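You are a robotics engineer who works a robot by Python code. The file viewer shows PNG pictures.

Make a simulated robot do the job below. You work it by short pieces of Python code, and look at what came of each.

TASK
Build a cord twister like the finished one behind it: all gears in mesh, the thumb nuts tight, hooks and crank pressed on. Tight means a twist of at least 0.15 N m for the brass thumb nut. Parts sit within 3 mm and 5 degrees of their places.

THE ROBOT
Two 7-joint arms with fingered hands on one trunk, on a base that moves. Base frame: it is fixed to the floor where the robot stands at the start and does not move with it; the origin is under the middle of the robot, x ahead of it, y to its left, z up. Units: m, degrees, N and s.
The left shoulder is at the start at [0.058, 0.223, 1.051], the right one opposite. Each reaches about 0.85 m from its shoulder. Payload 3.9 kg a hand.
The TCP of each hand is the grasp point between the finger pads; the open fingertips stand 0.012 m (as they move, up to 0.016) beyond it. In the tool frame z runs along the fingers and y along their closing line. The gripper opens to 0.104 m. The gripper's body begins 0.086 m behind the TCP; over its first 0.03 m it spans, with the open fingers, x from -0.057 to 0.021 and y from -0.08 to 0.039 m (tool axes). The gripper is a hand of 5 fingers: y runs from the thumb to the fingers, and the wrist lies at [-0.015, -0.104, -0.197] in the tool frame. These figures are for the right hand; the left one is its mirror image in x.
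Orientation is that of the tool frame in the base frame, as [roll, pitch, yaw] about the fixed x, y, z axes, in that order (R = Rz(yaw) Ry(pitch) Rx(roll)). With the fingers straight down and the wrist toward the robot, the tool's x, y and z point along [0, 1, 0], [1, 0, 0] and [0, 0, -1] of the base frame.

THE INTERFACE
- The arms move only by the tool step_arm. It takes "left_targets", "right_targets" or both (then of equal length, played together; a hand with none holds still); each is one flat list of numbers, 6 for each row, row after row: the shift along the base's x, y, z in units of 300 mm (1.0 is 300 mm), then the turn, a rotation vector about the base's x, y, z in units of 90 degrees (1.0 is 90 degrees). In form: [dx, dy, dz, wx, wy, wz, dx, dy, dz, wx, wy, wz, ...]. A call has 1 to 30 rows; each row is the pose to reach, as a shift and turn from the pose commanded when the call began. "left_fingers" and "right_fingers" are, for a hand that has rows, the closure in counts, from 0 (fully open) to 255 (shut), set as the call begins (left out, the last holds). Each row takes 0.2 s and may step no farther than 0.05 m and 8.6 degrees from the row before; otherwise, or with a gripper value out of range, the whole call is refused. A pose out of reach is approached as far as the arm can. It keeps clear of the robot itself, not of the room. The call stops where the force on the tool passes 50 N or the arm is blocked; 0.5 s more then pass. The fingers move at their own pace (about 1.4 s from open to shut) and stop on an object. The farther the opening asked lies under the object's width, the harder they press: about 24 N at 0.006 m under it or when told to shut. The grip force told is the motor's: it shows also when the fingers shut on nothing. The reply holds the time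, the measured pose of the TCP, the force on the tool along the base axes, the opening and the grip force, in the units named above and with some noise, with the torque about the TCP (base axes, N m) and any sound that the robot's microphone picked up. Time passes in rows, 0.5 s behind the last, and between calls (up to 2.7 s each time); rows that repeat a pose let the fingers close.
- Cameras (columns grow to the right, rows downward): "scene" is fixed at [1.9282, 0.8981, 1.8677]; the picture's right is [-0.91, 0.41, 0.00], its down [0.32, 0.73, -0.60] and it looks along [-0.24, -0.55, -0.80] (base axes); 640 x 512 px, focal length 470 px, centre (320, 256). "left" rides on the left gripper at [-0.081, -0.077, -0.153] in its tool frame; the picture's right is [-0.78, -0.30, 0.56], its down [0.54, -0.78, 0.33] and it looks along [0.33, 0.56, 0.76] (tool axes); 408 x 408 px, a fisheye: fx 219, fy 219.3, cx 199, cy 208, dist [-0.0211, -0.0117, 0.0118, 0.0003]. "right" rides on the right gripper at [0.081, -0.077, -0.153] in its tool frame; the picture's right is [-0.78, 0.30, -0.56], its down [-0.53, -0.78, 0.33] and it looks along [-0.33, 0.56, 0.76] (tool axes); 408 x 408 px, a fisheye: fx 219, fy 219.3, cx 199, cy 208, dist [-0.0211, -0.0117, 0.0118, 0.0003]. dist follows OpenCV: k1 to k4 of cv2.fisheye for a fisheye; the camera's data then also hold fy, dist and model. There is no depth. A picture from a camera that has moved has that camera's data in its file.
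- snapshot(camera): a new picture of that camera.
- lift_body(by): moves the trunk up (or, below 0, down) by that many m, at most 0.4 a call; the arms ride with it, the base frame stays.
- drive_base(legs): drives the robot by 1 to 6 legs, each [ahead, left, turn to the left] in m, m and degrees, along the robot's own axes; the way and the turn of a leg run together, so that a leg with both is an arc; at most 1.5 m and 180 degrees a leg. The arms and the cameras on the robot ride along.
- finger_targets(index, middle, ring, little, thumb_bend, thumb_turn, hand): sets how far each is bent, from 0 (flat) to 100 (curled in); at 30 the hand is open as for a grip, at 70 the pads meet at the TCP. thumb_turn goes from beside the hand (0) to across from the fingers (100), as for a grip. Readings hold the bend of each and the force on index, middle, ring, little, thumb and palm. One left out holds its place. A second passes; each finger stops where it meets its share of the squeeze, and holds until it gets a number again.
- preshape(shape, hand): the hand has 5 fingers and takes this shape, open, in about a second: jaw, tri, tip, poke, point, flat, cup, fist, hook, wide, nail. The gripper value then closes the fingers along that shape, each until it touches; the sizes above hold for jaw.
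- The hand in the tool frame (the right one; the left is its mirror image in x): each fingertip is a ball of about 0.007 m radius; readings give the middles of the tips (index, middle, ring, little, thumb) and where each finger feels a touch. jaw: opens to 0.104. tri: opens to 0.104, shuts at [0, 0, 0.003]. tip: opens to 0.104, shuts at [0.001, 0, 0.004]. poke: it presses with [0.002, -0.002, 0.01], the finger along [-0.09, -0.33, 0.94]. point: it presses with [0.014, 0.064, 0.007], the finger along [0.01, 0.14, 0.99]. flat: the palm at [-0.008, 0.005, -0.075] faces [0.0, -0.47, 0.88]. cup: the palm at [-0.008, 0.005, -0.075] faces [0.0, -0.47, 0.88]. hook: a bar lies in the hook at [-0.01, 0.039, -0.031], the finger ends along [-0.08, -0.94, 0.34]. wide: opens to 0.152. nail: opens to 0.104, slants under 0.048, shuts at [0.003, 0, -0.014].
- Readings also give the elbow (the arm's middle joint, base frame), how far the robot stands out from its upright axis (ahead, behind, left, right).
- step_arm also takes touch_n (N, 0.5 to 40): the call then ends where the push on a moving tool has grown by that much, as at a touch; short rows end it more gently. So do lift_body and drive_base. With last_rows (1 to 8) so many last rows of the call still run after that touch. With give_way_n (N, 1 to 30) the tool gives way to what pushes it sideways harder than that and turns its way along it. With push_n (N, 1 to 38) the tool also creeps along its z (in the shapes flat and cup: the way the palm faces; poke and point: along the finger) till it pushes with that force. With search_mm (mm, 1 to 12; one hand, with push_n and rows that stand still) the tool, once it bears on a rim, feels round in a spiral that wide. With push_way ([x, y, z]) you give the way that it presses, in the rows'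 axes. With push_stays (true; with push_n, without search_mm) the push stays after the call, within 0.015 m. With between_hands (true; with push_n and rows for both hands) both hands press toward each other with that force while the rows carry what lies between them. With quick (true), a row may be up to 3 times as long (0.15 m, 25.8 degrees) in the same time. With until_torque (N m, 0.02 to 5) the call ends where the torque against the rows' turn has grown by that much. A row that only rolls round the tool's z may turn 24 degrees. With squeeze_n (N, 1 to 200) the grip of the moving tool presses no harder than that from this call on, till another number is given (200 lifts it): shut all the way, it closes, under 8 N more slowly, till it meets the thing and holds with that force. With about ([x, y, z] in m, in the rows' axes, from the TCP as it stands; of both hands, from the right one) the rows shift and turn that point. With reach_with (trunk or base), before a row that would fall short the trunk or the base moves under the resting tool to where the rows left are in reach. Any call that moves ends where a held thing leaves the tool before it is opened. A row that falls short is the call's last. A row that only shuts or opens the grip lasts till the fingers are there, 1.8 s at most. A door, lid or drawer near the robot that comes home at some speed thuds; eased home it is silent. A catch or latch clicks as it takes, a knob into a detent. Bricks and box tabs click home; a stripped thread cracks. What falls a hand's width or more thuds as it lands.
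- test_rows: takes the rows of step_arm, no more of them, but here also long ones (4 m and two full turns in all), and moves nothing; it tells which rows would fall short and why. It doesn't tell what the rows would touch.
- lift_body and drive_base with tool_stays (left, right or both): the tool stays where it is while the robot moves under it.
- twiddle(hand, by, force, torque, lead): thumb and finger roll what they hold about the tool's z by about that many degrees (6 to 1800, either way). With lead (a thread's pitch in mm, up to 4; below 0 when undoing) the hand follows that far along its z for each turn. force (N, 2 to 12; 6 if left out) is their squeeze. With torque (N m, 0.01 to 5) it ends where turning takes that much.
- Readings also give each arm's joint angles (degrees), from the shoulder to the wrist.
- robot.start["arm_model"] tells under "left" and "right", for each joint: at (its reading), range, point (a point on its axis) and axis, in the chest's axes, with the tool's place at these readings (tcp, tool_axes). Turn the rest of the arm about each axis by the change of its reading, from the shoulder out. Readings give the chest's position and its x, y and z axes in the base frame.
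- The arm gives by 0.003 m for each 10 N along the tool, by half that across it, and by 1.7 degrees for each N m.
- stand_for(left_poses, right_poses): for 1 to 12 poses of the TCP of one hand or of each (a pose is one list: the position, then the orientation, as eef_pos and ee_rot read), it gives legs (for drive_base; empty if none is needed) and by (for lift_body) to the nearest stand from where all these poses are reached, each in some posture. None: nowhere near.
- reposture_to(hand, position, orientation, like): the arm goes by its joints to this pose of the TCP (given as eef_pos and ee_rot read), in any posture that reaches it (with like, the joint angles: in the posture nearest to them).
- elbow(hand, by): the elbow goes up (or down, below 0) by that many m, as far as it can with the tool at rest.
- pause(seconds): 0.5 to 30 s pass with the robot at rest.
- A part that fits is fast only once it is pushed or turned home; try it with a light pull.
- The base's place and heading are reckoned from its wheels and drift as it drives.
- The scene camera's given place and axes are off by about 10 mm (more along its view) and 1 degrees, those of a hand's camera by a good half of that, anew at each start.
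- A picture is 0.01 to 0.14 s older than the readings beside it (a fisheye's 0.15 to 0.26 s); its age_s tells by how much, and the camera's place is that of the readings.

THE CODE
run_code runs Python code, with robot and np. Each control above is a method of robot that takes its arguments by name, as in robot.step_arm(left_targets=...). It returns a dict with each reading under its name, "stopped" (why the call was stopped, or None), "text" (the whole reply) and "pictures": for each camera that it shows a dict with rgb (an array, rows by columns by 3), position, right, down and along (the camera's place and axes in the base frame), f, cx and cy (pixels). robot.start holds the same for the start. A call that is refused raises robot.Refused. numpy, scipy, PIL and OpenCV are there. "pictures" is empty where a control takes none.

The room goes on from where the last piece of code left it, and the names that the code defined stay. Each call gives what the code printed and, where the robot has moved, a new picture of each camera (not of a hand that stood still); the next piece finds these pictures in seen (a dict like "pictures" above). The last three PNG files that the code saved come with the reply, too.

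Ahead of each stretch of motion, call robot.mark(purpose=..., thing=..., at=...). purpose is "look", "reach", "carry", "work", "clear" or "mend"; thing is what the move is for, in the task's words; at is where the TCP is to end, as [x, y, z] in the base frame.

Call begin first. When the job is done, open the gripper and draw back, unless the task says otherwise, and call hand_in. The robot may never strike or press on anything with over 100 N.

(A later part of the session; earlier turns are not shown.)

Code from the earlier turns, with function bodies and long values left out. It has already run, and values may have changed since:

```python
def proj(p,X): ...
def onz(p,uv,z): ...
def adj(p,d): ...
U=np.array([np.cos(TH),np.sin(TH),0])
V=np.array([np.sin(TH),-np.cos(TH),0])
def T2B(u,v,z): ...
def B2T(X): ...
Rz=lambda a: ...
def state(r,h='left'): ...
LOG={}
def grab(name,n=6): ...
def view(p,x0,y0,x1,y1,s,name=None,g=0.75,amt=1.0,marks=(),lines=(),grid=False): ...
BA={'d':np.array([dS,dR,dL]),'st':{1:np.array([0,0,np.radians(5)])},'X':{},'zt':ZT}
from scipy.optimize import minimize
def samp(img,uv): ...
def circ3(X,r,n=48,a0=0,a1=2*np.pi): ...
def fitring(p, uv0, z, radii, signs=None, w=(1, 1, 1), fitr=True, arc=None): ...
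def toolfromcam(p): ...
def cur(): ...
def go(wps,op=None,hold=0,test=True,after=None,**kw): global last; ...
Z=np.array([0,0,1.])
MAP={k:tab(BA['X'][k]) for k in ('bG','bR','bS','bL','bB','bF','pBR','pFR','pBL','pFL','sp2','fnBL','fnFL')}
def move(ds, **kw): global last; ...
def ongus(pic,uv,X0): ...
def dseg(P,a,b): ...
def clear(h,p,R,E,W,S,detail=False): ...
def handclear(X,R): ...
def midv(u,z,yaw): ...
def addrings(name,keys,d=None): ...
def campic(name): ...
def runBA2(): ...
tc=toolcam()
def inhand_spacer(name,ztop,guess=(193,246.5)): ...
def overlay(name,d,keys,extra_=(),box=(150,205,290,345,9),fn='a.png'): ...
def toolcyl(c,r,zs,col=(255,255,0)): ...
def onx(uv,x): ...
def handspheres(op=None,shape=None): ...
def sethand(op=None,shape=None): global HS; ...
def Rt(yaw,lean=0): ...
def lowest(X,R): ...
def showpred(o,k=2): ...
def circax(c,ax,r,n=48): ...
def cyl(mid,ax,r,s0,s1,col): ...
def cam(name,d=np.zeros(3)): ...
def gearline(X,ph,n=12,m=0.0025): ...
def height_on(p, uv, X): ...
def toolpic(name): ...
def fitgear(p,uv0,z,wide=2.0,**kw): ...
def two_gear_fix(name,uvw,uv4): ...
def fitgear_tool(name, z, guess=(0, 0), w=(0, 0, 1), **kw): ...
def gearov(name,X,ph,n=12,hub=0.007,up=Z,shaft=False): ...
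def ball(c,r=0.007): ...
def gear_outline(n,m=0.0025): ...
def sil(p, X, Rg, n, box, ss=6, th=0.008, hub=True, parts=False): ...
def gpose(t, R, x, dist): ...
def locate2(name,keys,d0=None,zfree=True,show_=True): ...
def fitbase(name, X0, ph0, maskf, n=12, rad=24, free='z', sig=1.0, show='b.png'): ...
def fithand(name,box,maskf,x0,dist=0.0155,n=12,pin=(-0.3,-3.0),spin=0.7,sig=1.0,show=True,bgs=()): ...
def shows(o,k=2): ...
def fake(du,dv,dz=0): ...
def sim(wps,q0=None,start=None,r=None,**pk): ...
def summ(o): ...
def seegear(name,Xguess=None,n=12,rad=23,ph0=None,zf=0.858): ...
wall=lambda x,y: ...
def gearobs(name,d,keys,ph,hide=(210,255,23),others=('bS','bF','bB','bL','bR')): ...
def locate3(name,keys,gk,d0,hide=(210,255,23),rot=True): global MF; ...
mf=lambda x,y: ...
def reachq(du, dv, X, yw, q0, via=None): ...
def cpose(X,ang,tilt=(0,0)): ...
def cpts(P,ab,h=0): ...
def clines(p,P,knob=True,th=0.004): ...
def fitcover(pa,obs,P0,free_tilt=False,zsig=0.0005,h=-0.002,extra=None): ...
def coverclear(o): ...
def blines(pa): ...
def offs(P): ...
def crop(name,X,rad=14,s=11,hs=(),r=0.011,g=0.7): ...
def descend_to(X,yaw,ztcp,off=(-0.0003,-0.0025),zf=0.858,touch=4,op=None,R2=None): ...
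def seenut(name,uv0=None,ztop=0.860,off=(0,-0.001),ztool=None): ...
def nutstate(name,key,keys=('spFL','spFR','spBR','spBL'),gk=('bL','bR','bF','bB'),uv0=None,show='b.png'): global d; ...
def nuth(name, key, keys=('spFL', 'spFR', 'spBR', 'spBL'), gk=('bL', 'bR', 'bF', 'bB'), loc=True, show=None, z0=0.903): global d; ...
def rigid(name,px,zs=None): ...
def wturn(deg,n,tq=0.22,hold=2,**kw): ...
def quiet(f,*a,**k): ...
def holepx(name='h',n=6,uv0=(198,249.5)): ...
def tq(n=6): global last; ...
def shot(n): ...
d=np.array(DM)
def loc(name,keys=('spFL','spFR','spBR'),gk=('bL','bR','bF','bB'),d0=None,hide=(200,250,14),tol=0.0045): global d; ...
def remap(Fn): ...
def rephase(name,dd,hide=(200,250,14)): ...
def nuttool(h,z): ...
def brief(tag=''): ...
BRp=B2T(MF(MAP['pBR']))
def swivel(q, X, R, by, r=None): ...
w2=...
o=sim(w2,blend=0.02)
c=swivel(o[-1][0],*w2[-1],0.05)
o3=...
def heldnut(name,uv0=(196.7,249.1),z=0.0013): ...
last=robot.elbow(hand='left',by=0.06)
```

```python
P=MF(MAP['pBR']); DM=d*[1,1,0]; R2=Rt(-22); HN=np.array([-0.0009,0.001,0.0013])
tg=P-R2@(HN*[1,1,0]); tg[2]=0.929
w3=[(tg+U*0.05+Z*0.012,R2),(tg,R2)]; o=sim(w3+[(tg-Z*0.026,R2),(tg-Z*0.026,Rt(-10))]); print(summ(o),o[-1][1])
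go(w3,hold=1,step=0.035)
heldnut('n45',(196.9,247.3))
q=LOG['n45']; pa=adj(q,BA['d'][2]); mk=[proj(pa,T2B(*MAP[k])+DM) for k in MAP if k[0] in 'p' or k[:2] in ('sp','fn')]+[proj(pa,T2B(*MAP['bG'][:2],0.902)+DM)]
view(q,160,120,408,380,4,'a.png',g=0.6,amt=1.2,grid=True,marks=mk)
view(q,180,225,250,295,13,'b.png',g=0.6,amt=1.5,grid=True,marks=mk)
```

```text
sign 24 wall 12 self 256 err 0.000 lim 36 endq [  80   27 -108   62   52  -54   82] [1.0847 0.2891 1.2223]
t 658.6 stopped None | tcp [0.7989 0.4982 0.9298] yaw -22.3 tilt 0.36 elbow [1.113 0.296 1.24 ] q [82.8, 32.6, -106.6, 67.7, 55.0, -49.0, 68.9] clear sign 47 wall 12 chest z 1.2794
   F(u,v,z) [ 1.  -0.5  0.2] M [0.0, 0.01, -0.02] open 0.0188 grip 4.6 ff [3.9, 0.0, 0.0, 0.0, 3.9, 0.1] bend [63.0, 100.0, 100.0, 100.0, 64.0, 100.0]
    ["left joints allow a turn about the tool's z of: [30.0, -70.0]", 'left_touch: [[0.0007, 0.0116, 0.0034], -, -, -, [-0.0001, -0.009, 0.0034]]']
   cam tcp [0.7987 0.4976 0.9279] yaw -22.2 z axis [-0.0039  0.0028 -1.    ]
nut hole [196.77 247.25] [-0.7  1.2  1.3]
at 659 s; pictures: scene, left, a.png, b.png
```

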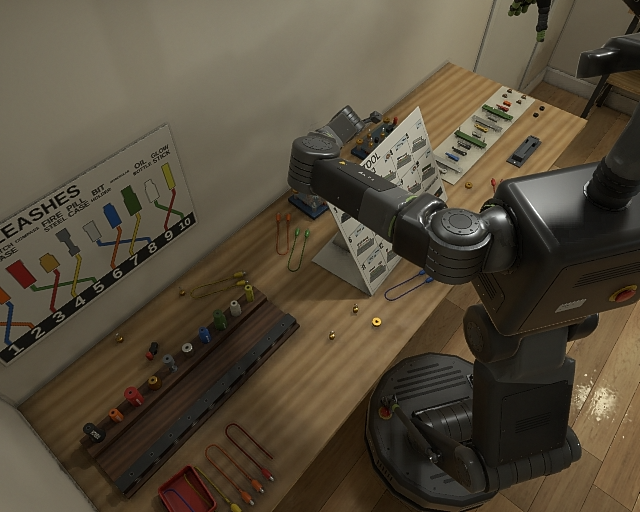

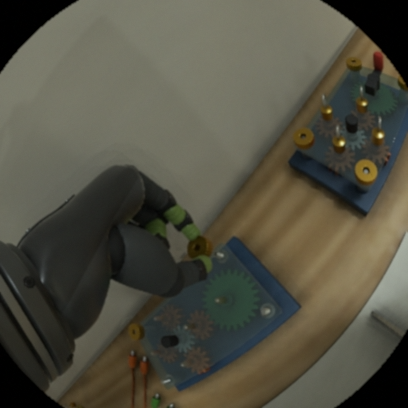

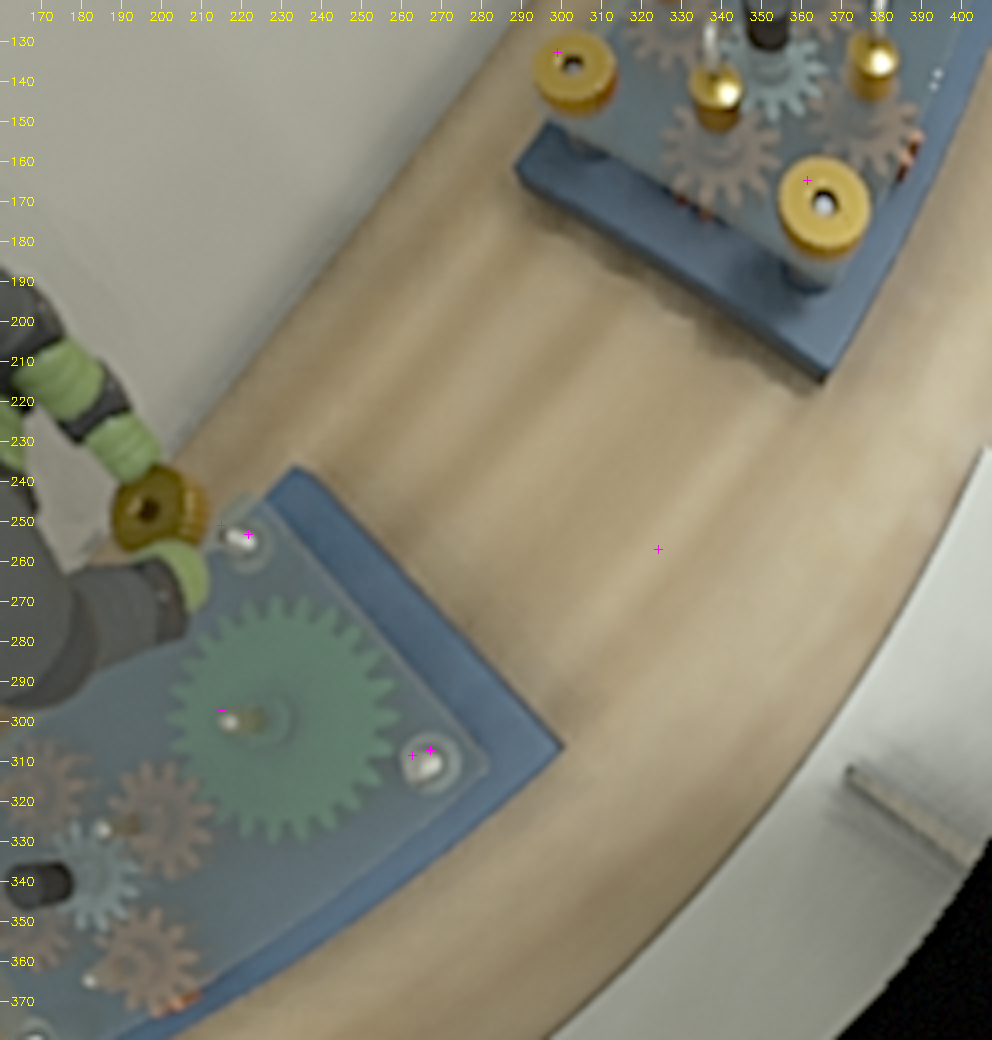

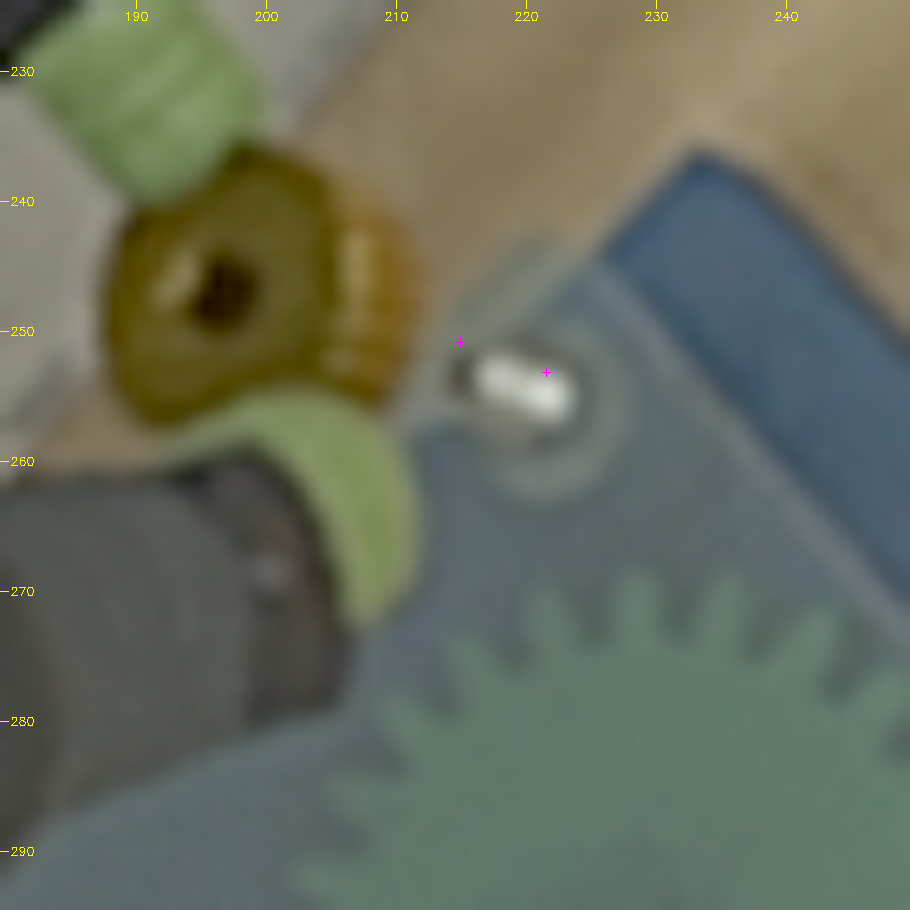

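```python
q=LOG['n45']; pa=adj(q,BA['d'][2]); t,R=toolfromcam(q)
for k,uv0 in (('spBR',(221.3,256)),('spFR',(267,310.3))):
    uv,X,rr=fitring(pa,np.array(uv0),0.884,[0.007],[-1]); print(k,uv.round(2),rr,B2T(X),np.round(R.T@(X-t)*1e3,1))
print('top',np.round(R.T@(onz(pa,np.array([215.5,253.3]),0.8975)-t)*1e3,1))
loc('n45',('spBR','spFR'),('bR','bF'),d0=DM-V*0.003); print(np.round(R.T@(MF(MAP['pBR'])-t)*1e3,1))
mk=[proj(pa,MF(MAP[k])) for k in ('pBR','spBR')]
view(q,195,235,245,285,18,'b.png',g=0.6,amt=1.5,grid=True,marks=mk,lines=[proj(pa,circ3(MF(MAP['spBR']),0.007)),proj(pa,circ3(MF(MAP['pBR']),0.0025))])
```

```text
spBR [222.05 256.44] [0.0065] [0.7975 0.4961 0.884 ] [-1.7 -0.7 43.9]
spFR [267.29 310.13] [0.0069] [0.8027 0.4251 0.884 ] [-23.8 -68.4  44.2]
top [-2.2  0.2 30.4]
map shift [-5.97  2.43 -2.09] rot 0.05 {'bR': [0.03, 0.36], 'bF': [-0.14, -0.14], 'spFR': [0.07, -0.06]}
[-0.9  0.1 32.5]
at 659 s; pictures: b.png
```

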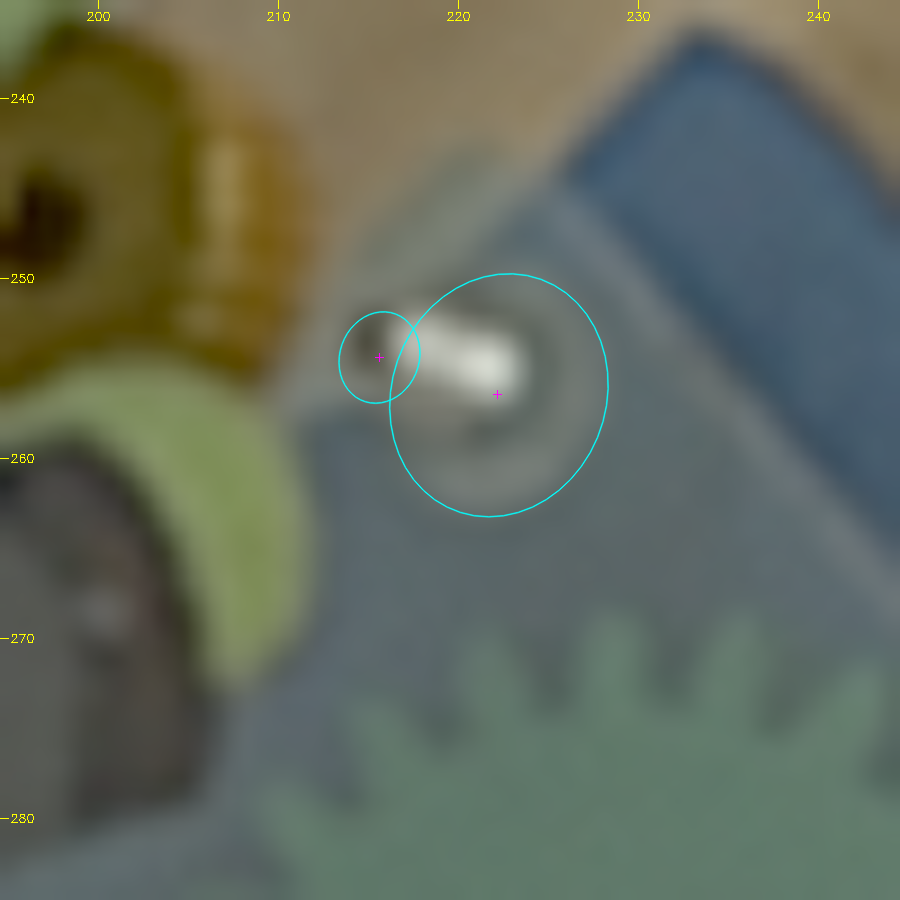

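```python
t,R=cur(); s_=R@np.array([-0.0003,-0.0007,0.0165])
quiet(move,[s_*a for a in (0.35,0.7,0.92,1,1)]); brief('near')
Xn=heldnut('n46',(196.8,247.3)); q=LOG['n46']; pa=adj(q,BA['d'][2]); t,R=toolfromcam(q)
loc('n46',('spFR',),('bR','bF'),d0=d); print(np.round(R.T@(MF(MAP['pBR'])-t)*1e3,1))
mk=[proj(pa,MF(MAP[k])) for k in ('pBR','spBR')]
view(q,180,225,240,285,15,'b.png',g=0.6,amt=1.5,grid=True,marks=mk,lines=[proj(pa,circ3(MF(MAP['spBR']),0.007))])
```

```text
near t 659.7 None tcp [0.7965 0.4974 0.9126] yaw -22.3 M [-0.02, 0.02, 0.0] Ftool [-0.  -0.4 -0.4]  ff [3.9, 0.0, 3.9] idx [-0.7 15.4  4.8] mid [  7.4  -2.8 -56.6] th [  0. -15.   3.]  [[0.0003, 0.0115, 0.0028], -, -, -, [-0.0003, -0.0097, 0.0032]]
nut hole [196.85 247.12] [-0.8  1.2  1.3]
map shift [-5.5   2.96 -1.91] rot 0.64 {'bR': [0.52, -0.05], 'bF': [-2.22, 0.06]}
[ 1.9  1.9 15. ]
at 660 s; pictures: scene, left, b.png
```

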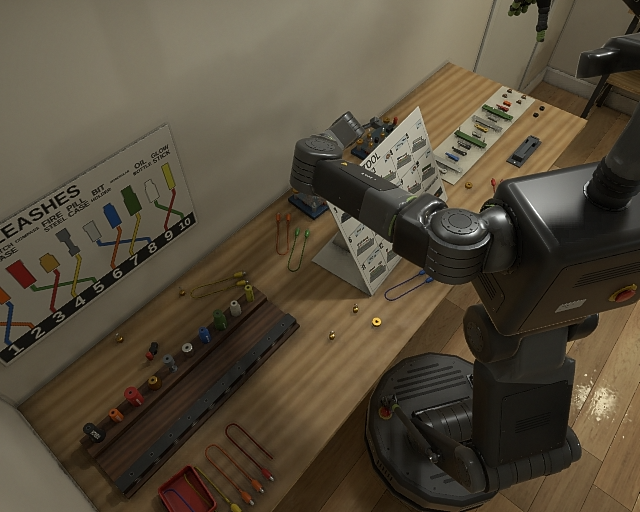

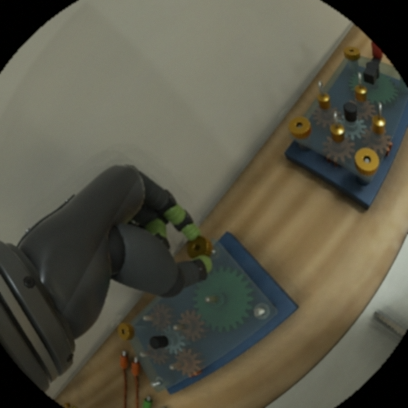

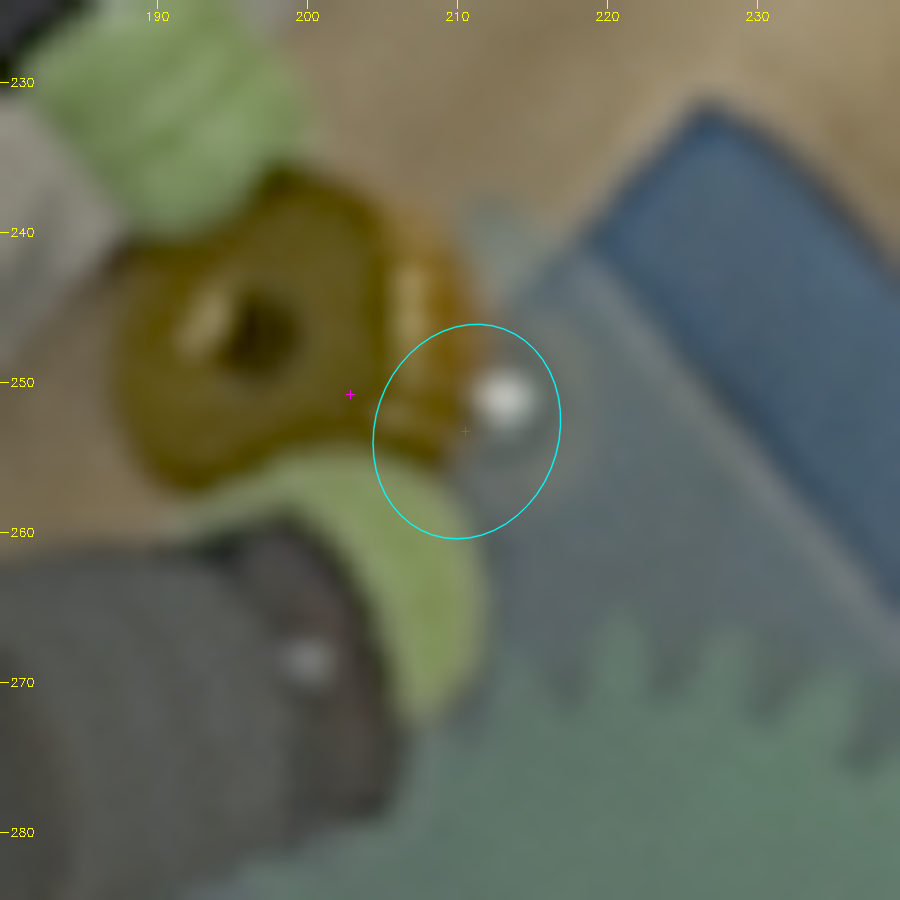

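```python
def align(a,b,patches,d0=np.zeros(3),hideb=(200,250,22),rot=False,verb=True):
    # shift of the scene between two pictures, from level patches (centre, radius) given in picture a's frame
    pa=adj(LOG[a],BA['d'][2]); pb=adj(LOG[b],BA['d'][2]); A=[]
    for X,r in patches:
        g=np.linspace(-r,r,int(max(13,min(45,r/0.0005)))); gx,gy=np.meshgrid(g,g); m=np.hypot(gx,gy)<=r
        P=X+np.c_[gx[m],gy[m],0*gx[m]]; ua=proj(pa,P); ub=proj(pb,P+d0)
        ok=(np.hypot(*(ub-hideb[:2]).T)>hideb[2])&(np.hypot(*(ua-hideb[:2]).T)>hideb[2])&(ub>3).all(1)&(ub<404).all(1)&(ua>3).all(1)&(ua<404).all(1)
        if ok.sum()>40: v_=samp(pa['rgbf'],ua[ok]); v_=v_-v_.mean(0); A.append((P[ok],v_/np.linalg.norm(v_)))
    C=np.mean([X for X,r in patches],0)
    def sc(x):
        o=[]
        for P,v_ in A:
            Pb=(P-C)@Rz(x[3]*1e-2 if rot else 0).T+C+x[:3]*1e-3
            w_=samp(pb['rgbf'],proj(pb,Pb)); w_=w_-w_.mean(0); o.append((w_*v_).sum()/np.linalg.norm(w_))
        return np.array(o)
    n=4 if rot else 3; x0=np.r_[d0*1e3,0][:n]
    s=min((minimize(lambda x:-sc(np.r_[x,0]).sum(),x0+e,method='Nelder-Mead',options=dict(xatol=0.02,fatol=1e-5,initial_simplex=x0+e+np.r_[np.zeros((1,n)),np.eye(n)])) for e in (np.zeros(n),np.r_[-1,-1,1,0][:n])),key=lambda s:s.fun)
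    if verb: print('align',np.round([s.x[:3]@U,s.x[:3]@V,s.x[2]],2),np.round(sc(np.r_[s.x,0]),2))
    return s.x[:3]*1e-3
quiet(loc,'n45',('spBR','spFR'),('bR','bF'),d0=DM-V*0.003); MF45=MF; pa=adj(LOG['n45'],BA['d'][2]); dz=d[2]
pat=[(MF([*MAP['bG'][:2],0.876])-U*0.018,0.018),(MF(MAP['spFR']),0.009),(onz(pa,np.array([233.3,236.]),0.866+dz),0.008),(onz(pa,np.array([300.5,306.]),0.866+dz),0.008),(onz(pa,np.array([303,135.7]),0.9015+dz),0.0095),(onz(pa,np.array([365.5,170.5]),0.9015+dz),0.0095),(MF([*MAP['bR'][:2],0.876]),0.017)]
e=align('n45','n46',pat); t,R=toolfromcam(LOG['n46']); P=MF45(MAP['pBR'])+e; print(np.round(R.T@(P-t)*1e3,1))
pb=adj(LOG['n46'],BA['d'][2]); view(LOG['n46'],180,225,240,285,15,'b.png',g=0.6,amt=1.5,grid=True,marks=[proj(pb,P),proj(pb,P-Z*0.0135)],lines=[proj(pb,circ3(P-Z*0.0135,0.007))])
```

```text
align [-1.55 -0.55 -1.08] [0.97 0.98 0.99 0.99 0.99 0.99 0.88]
[-1.   1.1 16. ]
at 660 s; pictures: b.png
```

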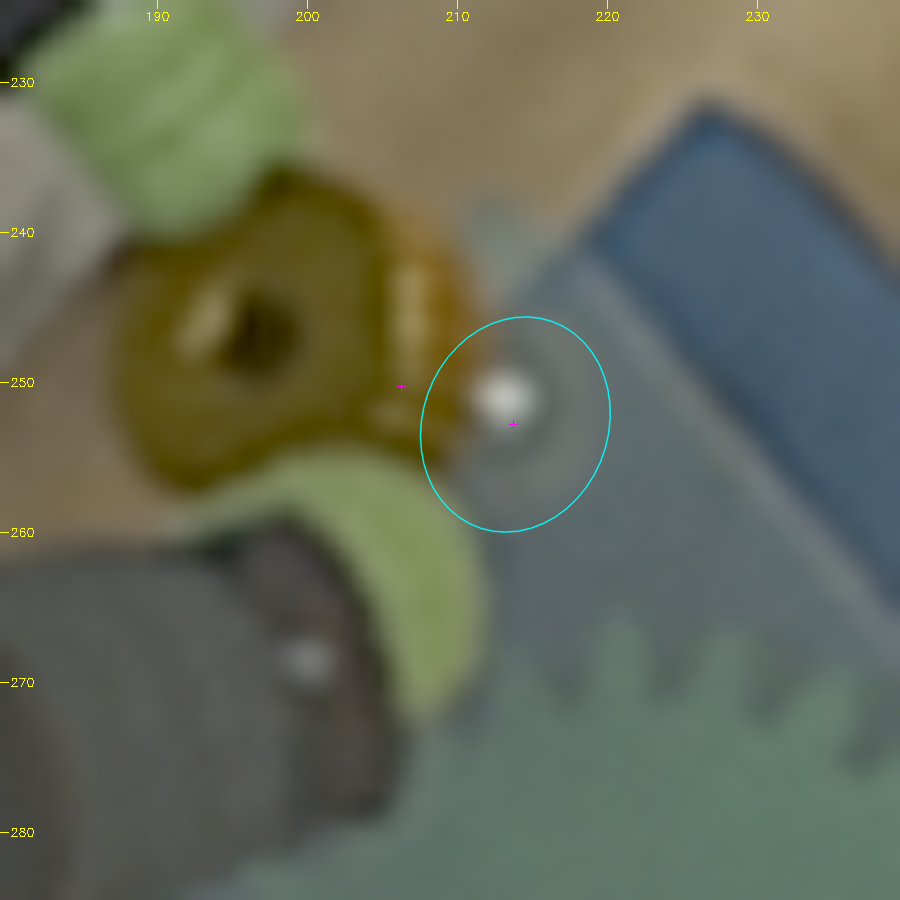

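```python
quiet(move,[np.zeros(3)]*8,push_n=2.5); brief('set')
def posttool(name,ref,pat,P0):
    e=align(ref,name,pat); t,R=toolfromcam(LOG[name]); pt=R.T@(P0+e-t); print('post top in tool',np.round(pt*1e3,1)); return pt
Xn=heldnut('n47',(196.8,247.3)); PBR=MF45(MAP['pBR']); pt=posttool('n47','n45',pat,PBR)
view(LOG['n47'],175,220,235,280,15,'b.png',g=0.6,amt=1.5,grid=True)
```

```text
set t 661.6 None tcp [0.7977 0.4957 0.9061] yaw -22.3 M [-0.02, 0.0, -0.02] Ftool [-0.8  1.4 -2.6] [-0.7 -0.1 -0.4] ff [4.7, 0.0, 4.1] idx [-1.6 16.1  3.1] mid [  7.4  -2.8 -56.6] th [  0. -15.   3.]  [[0.0001, 0.011, 0.003], -, -, -, [-0.0022, -0.0089, 0.0042]]
nut hole [197.07 247.02] [-1.1  1.2  1.3]
align [-0.38  1.04 -0.44] [0.92 0.98 0.99 0.99 0.99 0.98 0.84]
post top in tool [-0.   1.1  9.8]
at 662 s; pictures: scene, left, b.png
```

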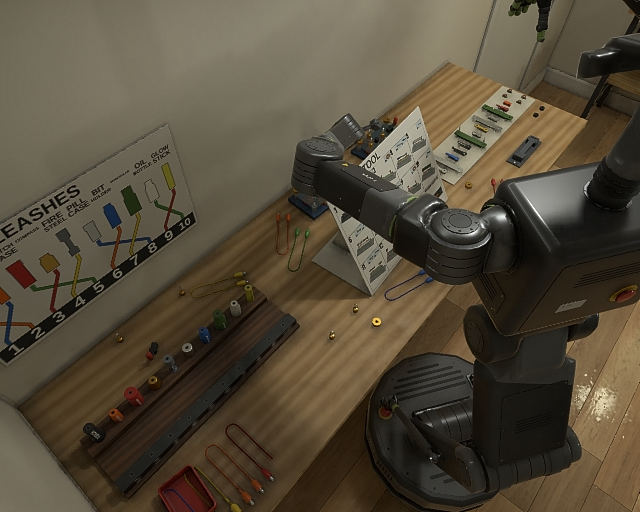

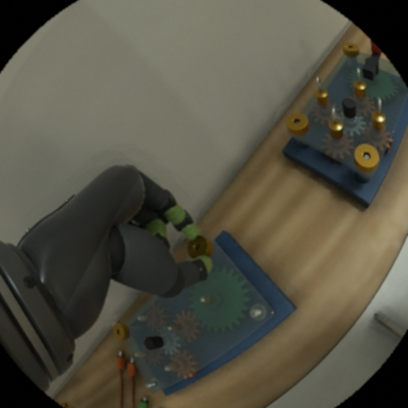

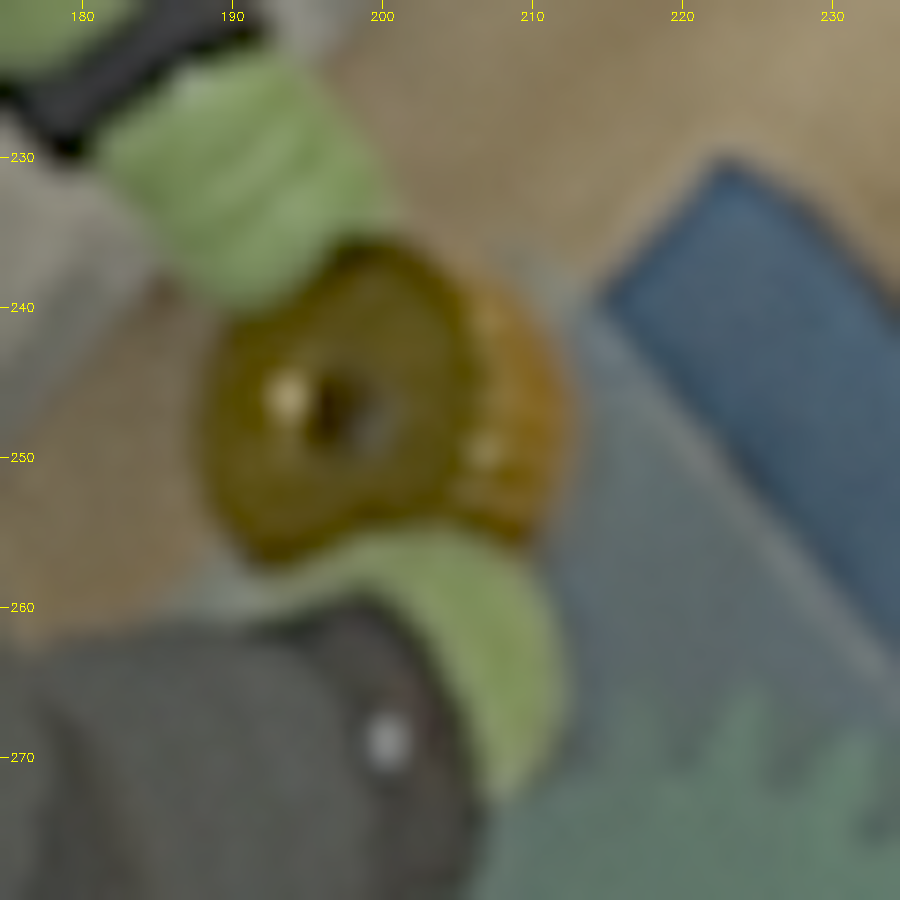

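```python
t,R=cur(); robot.mark(purpose='work',thing='brass thumb nut',at=[float(x) for x in t-Z*0.003])
last=robot.twiddle(hand='left',by=1000,force=6,lead=0.8); state(last); print(last['left_fingertips'][0],last['left_fingertips'][4])
def nuth2(name,ref,pat,P0,key,show='a.png'):
    global MF
    grab(name,10); e=align(ref,name,pat); t,R=toolfromcam(LOG[name]); print('post top in tool',np.round(R.T@(P0+e-t)*1e3,1))
    old=MF; sh=P0+e-T2B(*MAP['p'+key]); MF=lambda P:T2B(*P)+sh
    try: return nuth(name,key,loc=False,show=show)
    finally: MF=old
nuth2('n48','n45',pat,PBR,'BR')
```

```text
t 715.0 stopped None | tcp [0.7986 0.4969 0.9041] yaw -22.3 tilt 0.28 elbow [1.107 0.291 1.226] q [80.5, 31.0, -108.1, 65.0, 53.7, -46.2, 70.5] clear sign 31 wall 13 chest z 1.2794
   F(u,v,z) [0.3 0.2 0.4] M [0.02, 0.0, 0.01] open 0.026 grip 0.1 ff [0.0, 0.1, 0.0, 0.0, 0.6, 0.1] bend [60.0, 94.0, 97.0, 97.0, 61.0, 100.0]
    ['fingers rolled: 998.0', 'strokes: 27', 'left_touch: [-, -, -, -, [-0.0038, -0.0206, 0.0119]]']
[0.0002, 0.02, 0.0032] [-0.0007, -0.0181, 0.0027]
align [-0.83 -0.61  0.47] [0.89 0.96 0.98 0.99 0.97 0.98 0.79]
post top in tool [-0.7  1.1  6. ]
nut top z 0.9015 lateral -1.1 tool [-1.5  1.9  1.9] score 0.206
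at 715 s; pictures: scene, left, a.png
```

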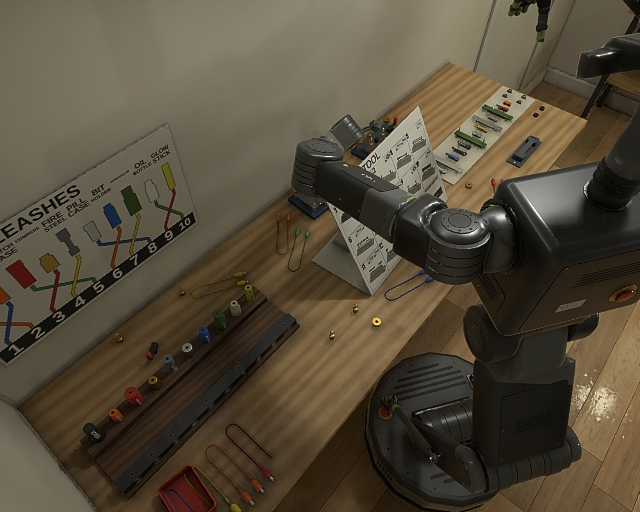

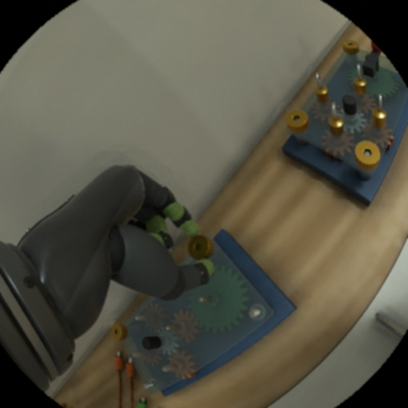

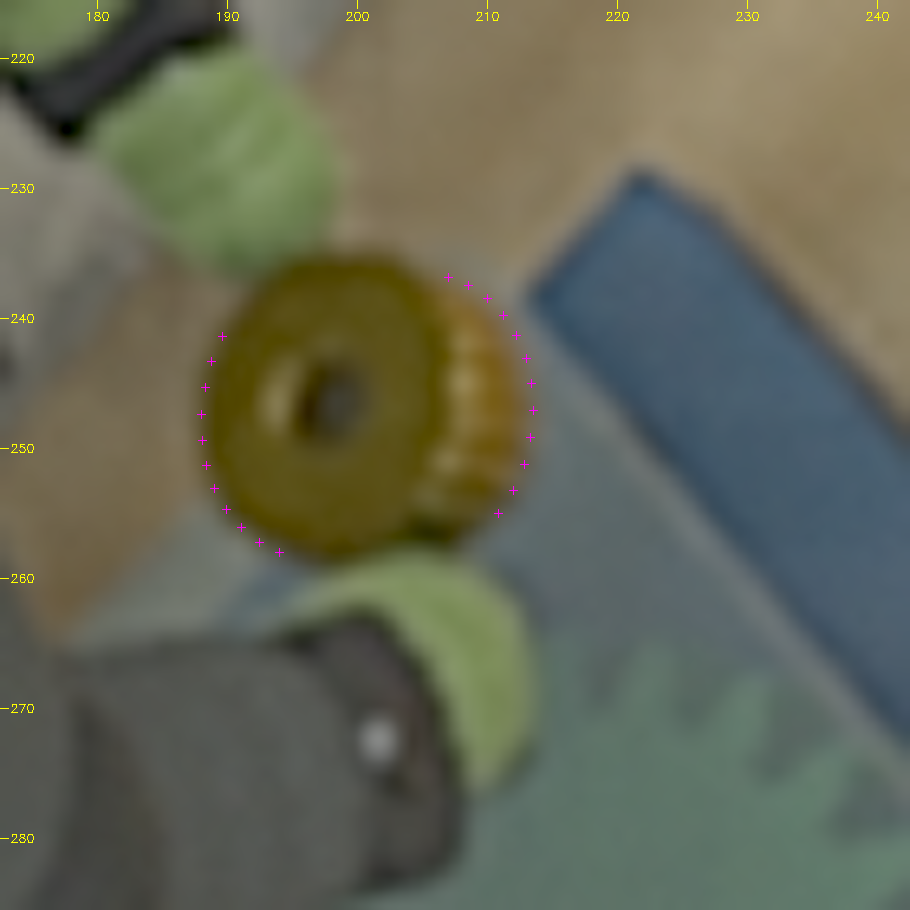

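```python
last=robot.twiddle(hand='left',by=360,force=8,torque=0.06); state(last); print(last['left_fingertips'][0],last['left_fingertips'][4])
nuth2('n49','n45',pat,PBR,'BR')
```

```text
t 737.8 stopped None | tcp [0.7988 0.497  0.904 ] yaw -22.3 tilt 0.28 elbow [1.107 0.291 1.226] q [80.5, 31.0, -108.1, 64.9, 53.8, -46.2, 70.5] clear sign 31 wall 13 chest z 1.2794
   F(u,v,z) [-1.5 -0.1  1.4] M [0.05, -0.02, -0.05] open 0.0272 grip 0.0 ff [0.0, 0.0, 0.0, 0.0, 0.0, 0.0] bend [58.0, 93.0, 94.0, 95.0, 61.0, 100.0]
    ['fingers rolled: 361.0', 'strokes: 10', 'left_mean force: [0.41, 0.28, 0.9]']
[-0.0008, 0.0222, 0.0044] [0.0007, -0.02, 0.0031]
align [-1.07 -0.42  0.38] [0.87 0.92 0.99 0.99 0.98 0.97 0.74]
post top in tool [-1.1  1.3  6. ]
nut top z 0.9014 lateral -1.4 tool [-2.   2.3  2.1] score 0.194
at 738 s; pictures: scene, a.png
```

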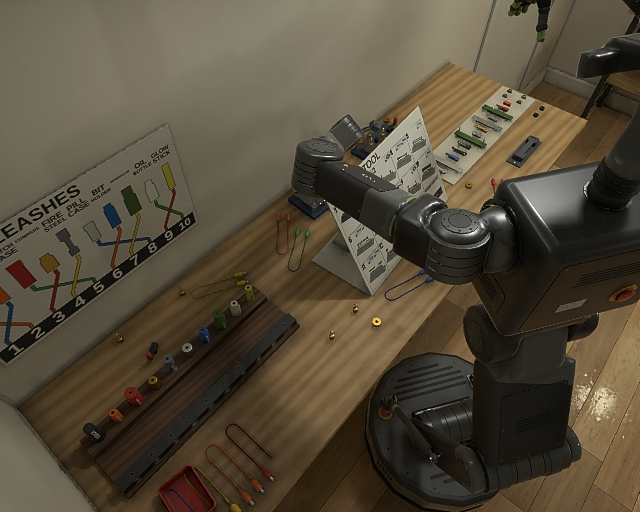

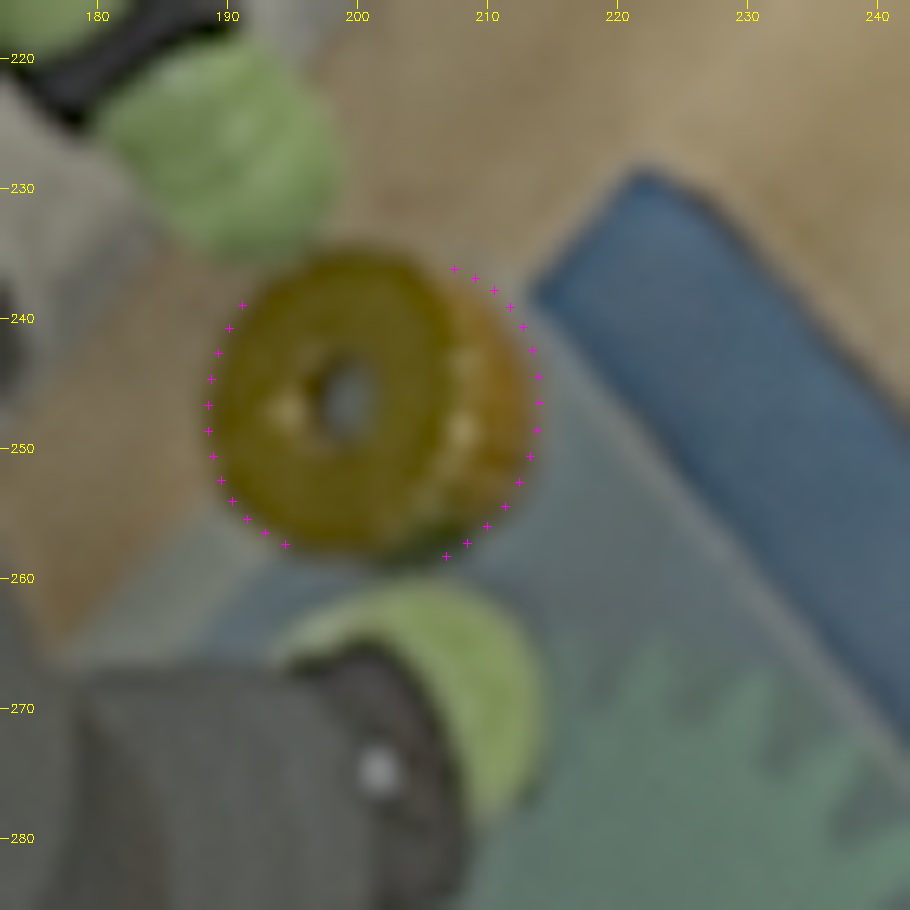

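```python
t,R=cur(); tg=t+Z*0.019-V*0.018; R2=Rt(-3)
sethand(0.104,'tri'); print(handclear(tg,R2)); sethand(0.03,'tri'); print(summ(sim([(t+Z*0.014,R),(tg,R2),(t,R2),(t,Rt(-48))])))
robot.mark(purpose='reach',thing='brass thumb nut',at=[float(x) for x in t])
rows=[np.r_[-V*v_+Z*z_,0,0,a] for v_,z_,a in ((0.001,0.009,0),(0.006,0.016,6),(0.013,0.019,13),(0.018,0.019,19),(0.018,0.019,19))]
quiet(move,rows); brief('up')
last=robot.preshape(shape='tri',hand='left'); state(last)
grab('n50',8); e=align('n45','n50',pat,rot=True); t,R=toolfromcam(LOG['n50']); X=PBR+e+Z*0.004; print(B2T(X),np.round(R.T@(X-t)*1e3,1))
pb=adj(LOG['n50'],BA['d'][2]); view(LOG['n50'],170,200,250,280,11,'b.png',g=0.6,amt=1.5,grid=True,marks=[proj(pb,X)])
```

```text
(np.float64(0.01538507077700553), np.float64(0.0007388215330981288))
sign 21 wall 3 self 256 err 0.000 lim 38 endq [  80   34 -108   61   76  -31   28]
up t 739.2 None tcp [0.7993 0.4776 0.9216] yaw -3.7 M [0.0, 0.04, 0.0] Ftool [-0.5  0.2  0.5]  ff [0.0, 0.1, 0.0] idx [ 0.1 20.3  3.9] mid [  9.   -3.9 -47.2] th [ -0.4 -20.8   3. ] 
t 740.1 stopped None | tcp [0.7981 0.4786 0.9216] yaw -3.1 tilt 0.10 elbow [1.089 0.294 1.23 ] q [81.3, 28.6, -105.7, 69.1, 49.4, -63.6, 91.0] clear sign 16 wall 25 chest z 1.2794
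   F(u,v,z) [ 0.7 -0.7  0.7] M [0.02, 0.03, -0.03] open 0.098 grip 0.0 ff [0.0, 0.0, 0.0, 0.1, 0.0, 0.0] bend [32.0, 32.0, 95.0, 96.0, 33.0, 98.0]
align [-1.87 -1.1   1.54] [ 0.61  0.92  0.93  0.92  0.98  0.98 -0.09]
[0.796  0.496  0.9012] [-0.2 18.2 19.4]
at 740 s; pictures: scene, left, b.png
```

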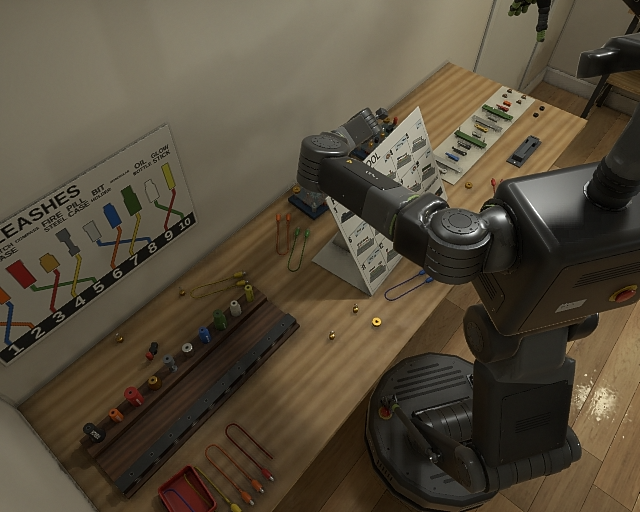

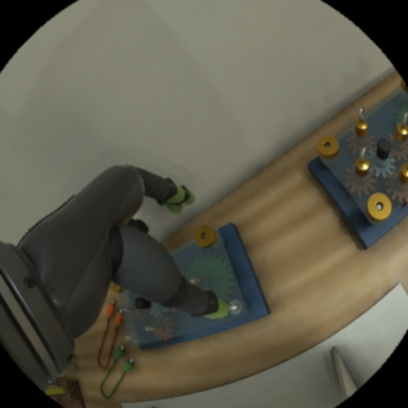

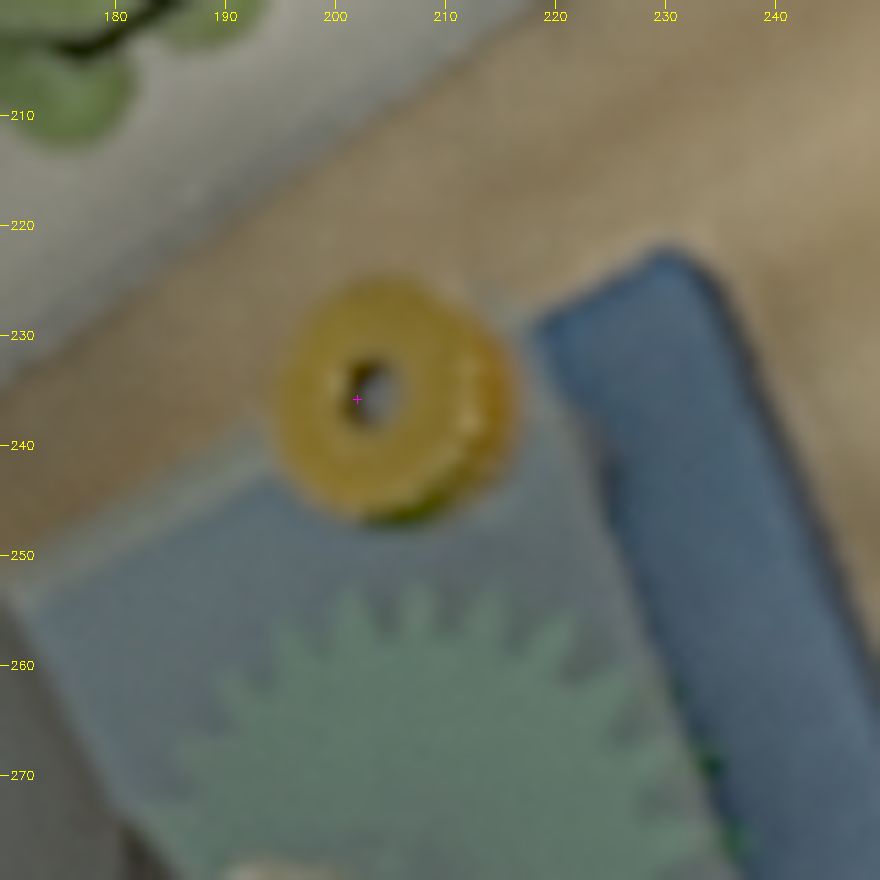

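```python
def tri_down(nt,op=0.028,zt=0.0023,xy=(0.0003,0.0006)):
    t,R=cur(); s_=R@(nt-np.array([xy[0],xy[1],zt])); lat=s_*[1,1,0]; dz=s_[2]
    assert np.abs(s_).max()<0.03 and dz<0
    quiet(move,[lat*a+Z*dz*b for a,b in ((0.05,0),(0.25,0),(0.55,0),(0.85,0.1),(1,0.35),(1,0.72),(1,0.95),(1,1),(1,1))],op=op,squeeze_n=200); sethand(op,'tri'); brief('down')
nt=nuttool((203.2,235.5),0.0197); print(nt*1e3)
tri_down(nt)
h=holepx('n51',8,(197,249)); print(h,nuttool(h,0.002)*1e3); e=align('n45','n51',pat,rot=True); t,R=toolfromcam(LOG['n51']); print(np.round(R.T@(PBR+e+Z*0.004-t)*1e3,1))
view(LOG['n51'],165,215,245,295,11,'a.png',g=0.6,amt=1.5,grid=True)
```

```text
[-1.3724 17.9502 19.7   ]
down t 743.4 None tcp [0.7951 0.4966 0.9043] yaw -3.1 M [-0.01, 0.01, -0.01] Ftool [-0.6 -0.5  0.2]  ff [0.1, 0.0, 0.1] idx [-8.8 20.8  4.1] mid [ 9.3 21.   4.2] th [  0.1 -22.5   2.7] 
[198.0661 249.8188] [-0.7507 -1.2321  2.    ]
align [-0.05 -0.59  0.6 ] [0.21 0.76 0.89 0.87 0.96 0.93 0.19]
[2.  0.3 2.9]
at 743 s; pictures: scene, left, a.png
```

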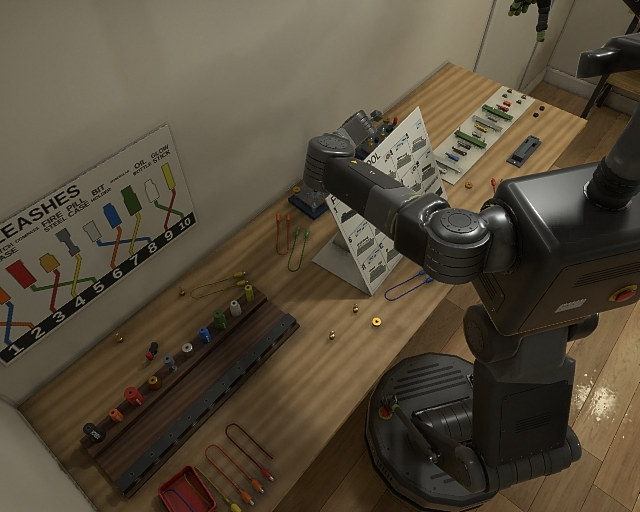

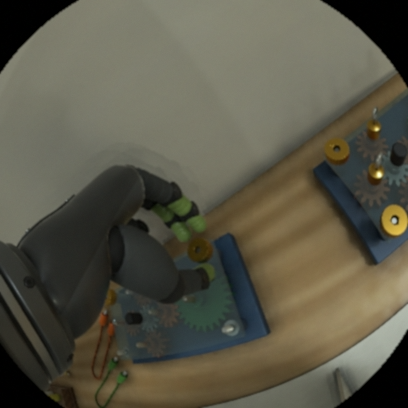

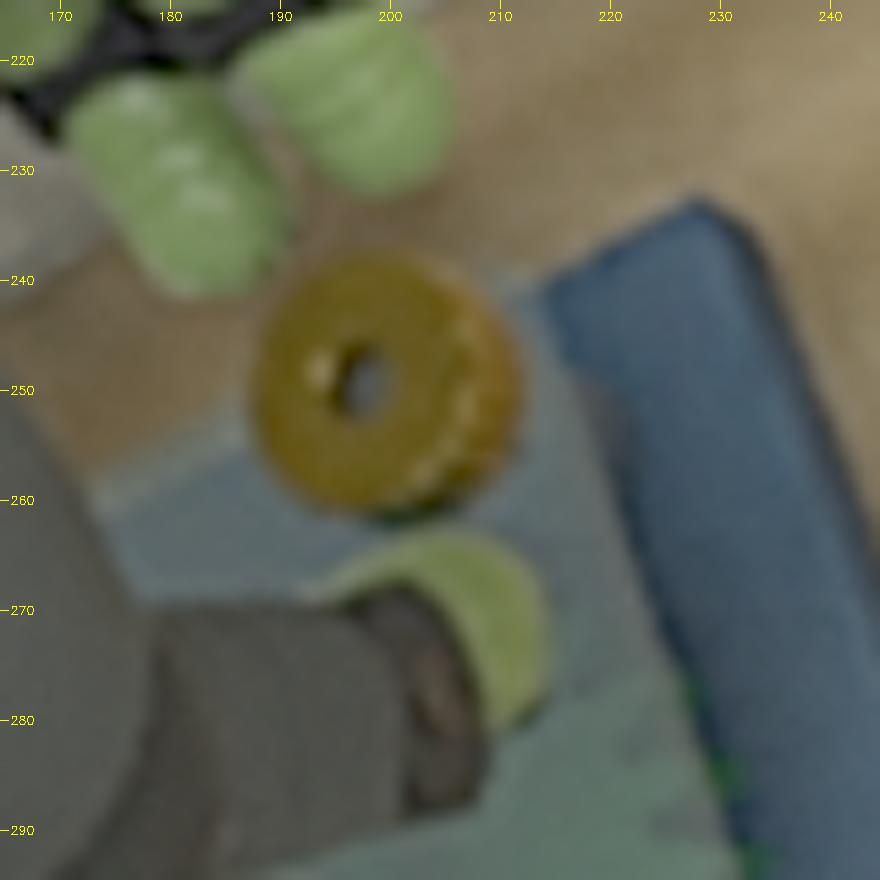

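```python
t,R=cur(); s_=R@np.array([0,-0.001,0.0008])
robot.mark(purpose='work',thing='brass thumb nut',at=[float(x) for x in t+s_])
quiet(move,[s_]*3,left_fingers=255,squeeze_n=200); mz,F,tp=brief('grip')
assert abs(F[0])<6 and last['left_opening']>0.008
quiet(move,[np.r_[0,0,0,0,0,-3*(i+1)] for i in range(14)],until_torque=0.19); brief('turn'); tq(3)
grab('n52',6); view(LOG['n52'],165,215,245,295,11,'a.png',g=0.6,amt=1.5,grid=True)
```

```text
grip t 744.5 None tcp [0.7952 0.4952 0.9032] yaw -3.1 M [-0.03, -0.02, -0.02] Ftool [-1.4  1.9 -0.1] [-0.2  1.4 -0.5] ff [7.1, 5.6, 10.3] idx [-9.2 13.5  3.7] mid [ 8.4 13.9  4.1] th [ -0.8 -15.3   2.5]  [[-0.0074, 0.0087, 0.0045], [0.0072, 0.0092, 0.0043], -, -, [0.0005, -0.0085, 0.0006]]
turn t 750.2 stopped in row 14 (left hand): the torque grew by the amount asked; the commanded pose is now the measured one tcp [0.7923 0.4938 0.9017] yaw -41.4 M [-0.02, -0.04, 0.22] Ftool [-3.4 -1.8 -0.3]  ff [9.2, 21.3, 25.9] idx [-8.4  9.   3.1] mid [ 8.  13.8  3.7] th [  0.8 -13.6   1.8]  [[-0.0039, 0.0058, 0.0035], [0.0059, 0.0111, 0.0036], -, -, [0.0012, -0.0099, 0.0014]]
Mz [0.22 0.26 0.23] mean 0.237 F [-2.8 -2.   0. ] ff [ 8.4 21.1 25.7]
at 752 s; pictures: scene, left, a.png
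```

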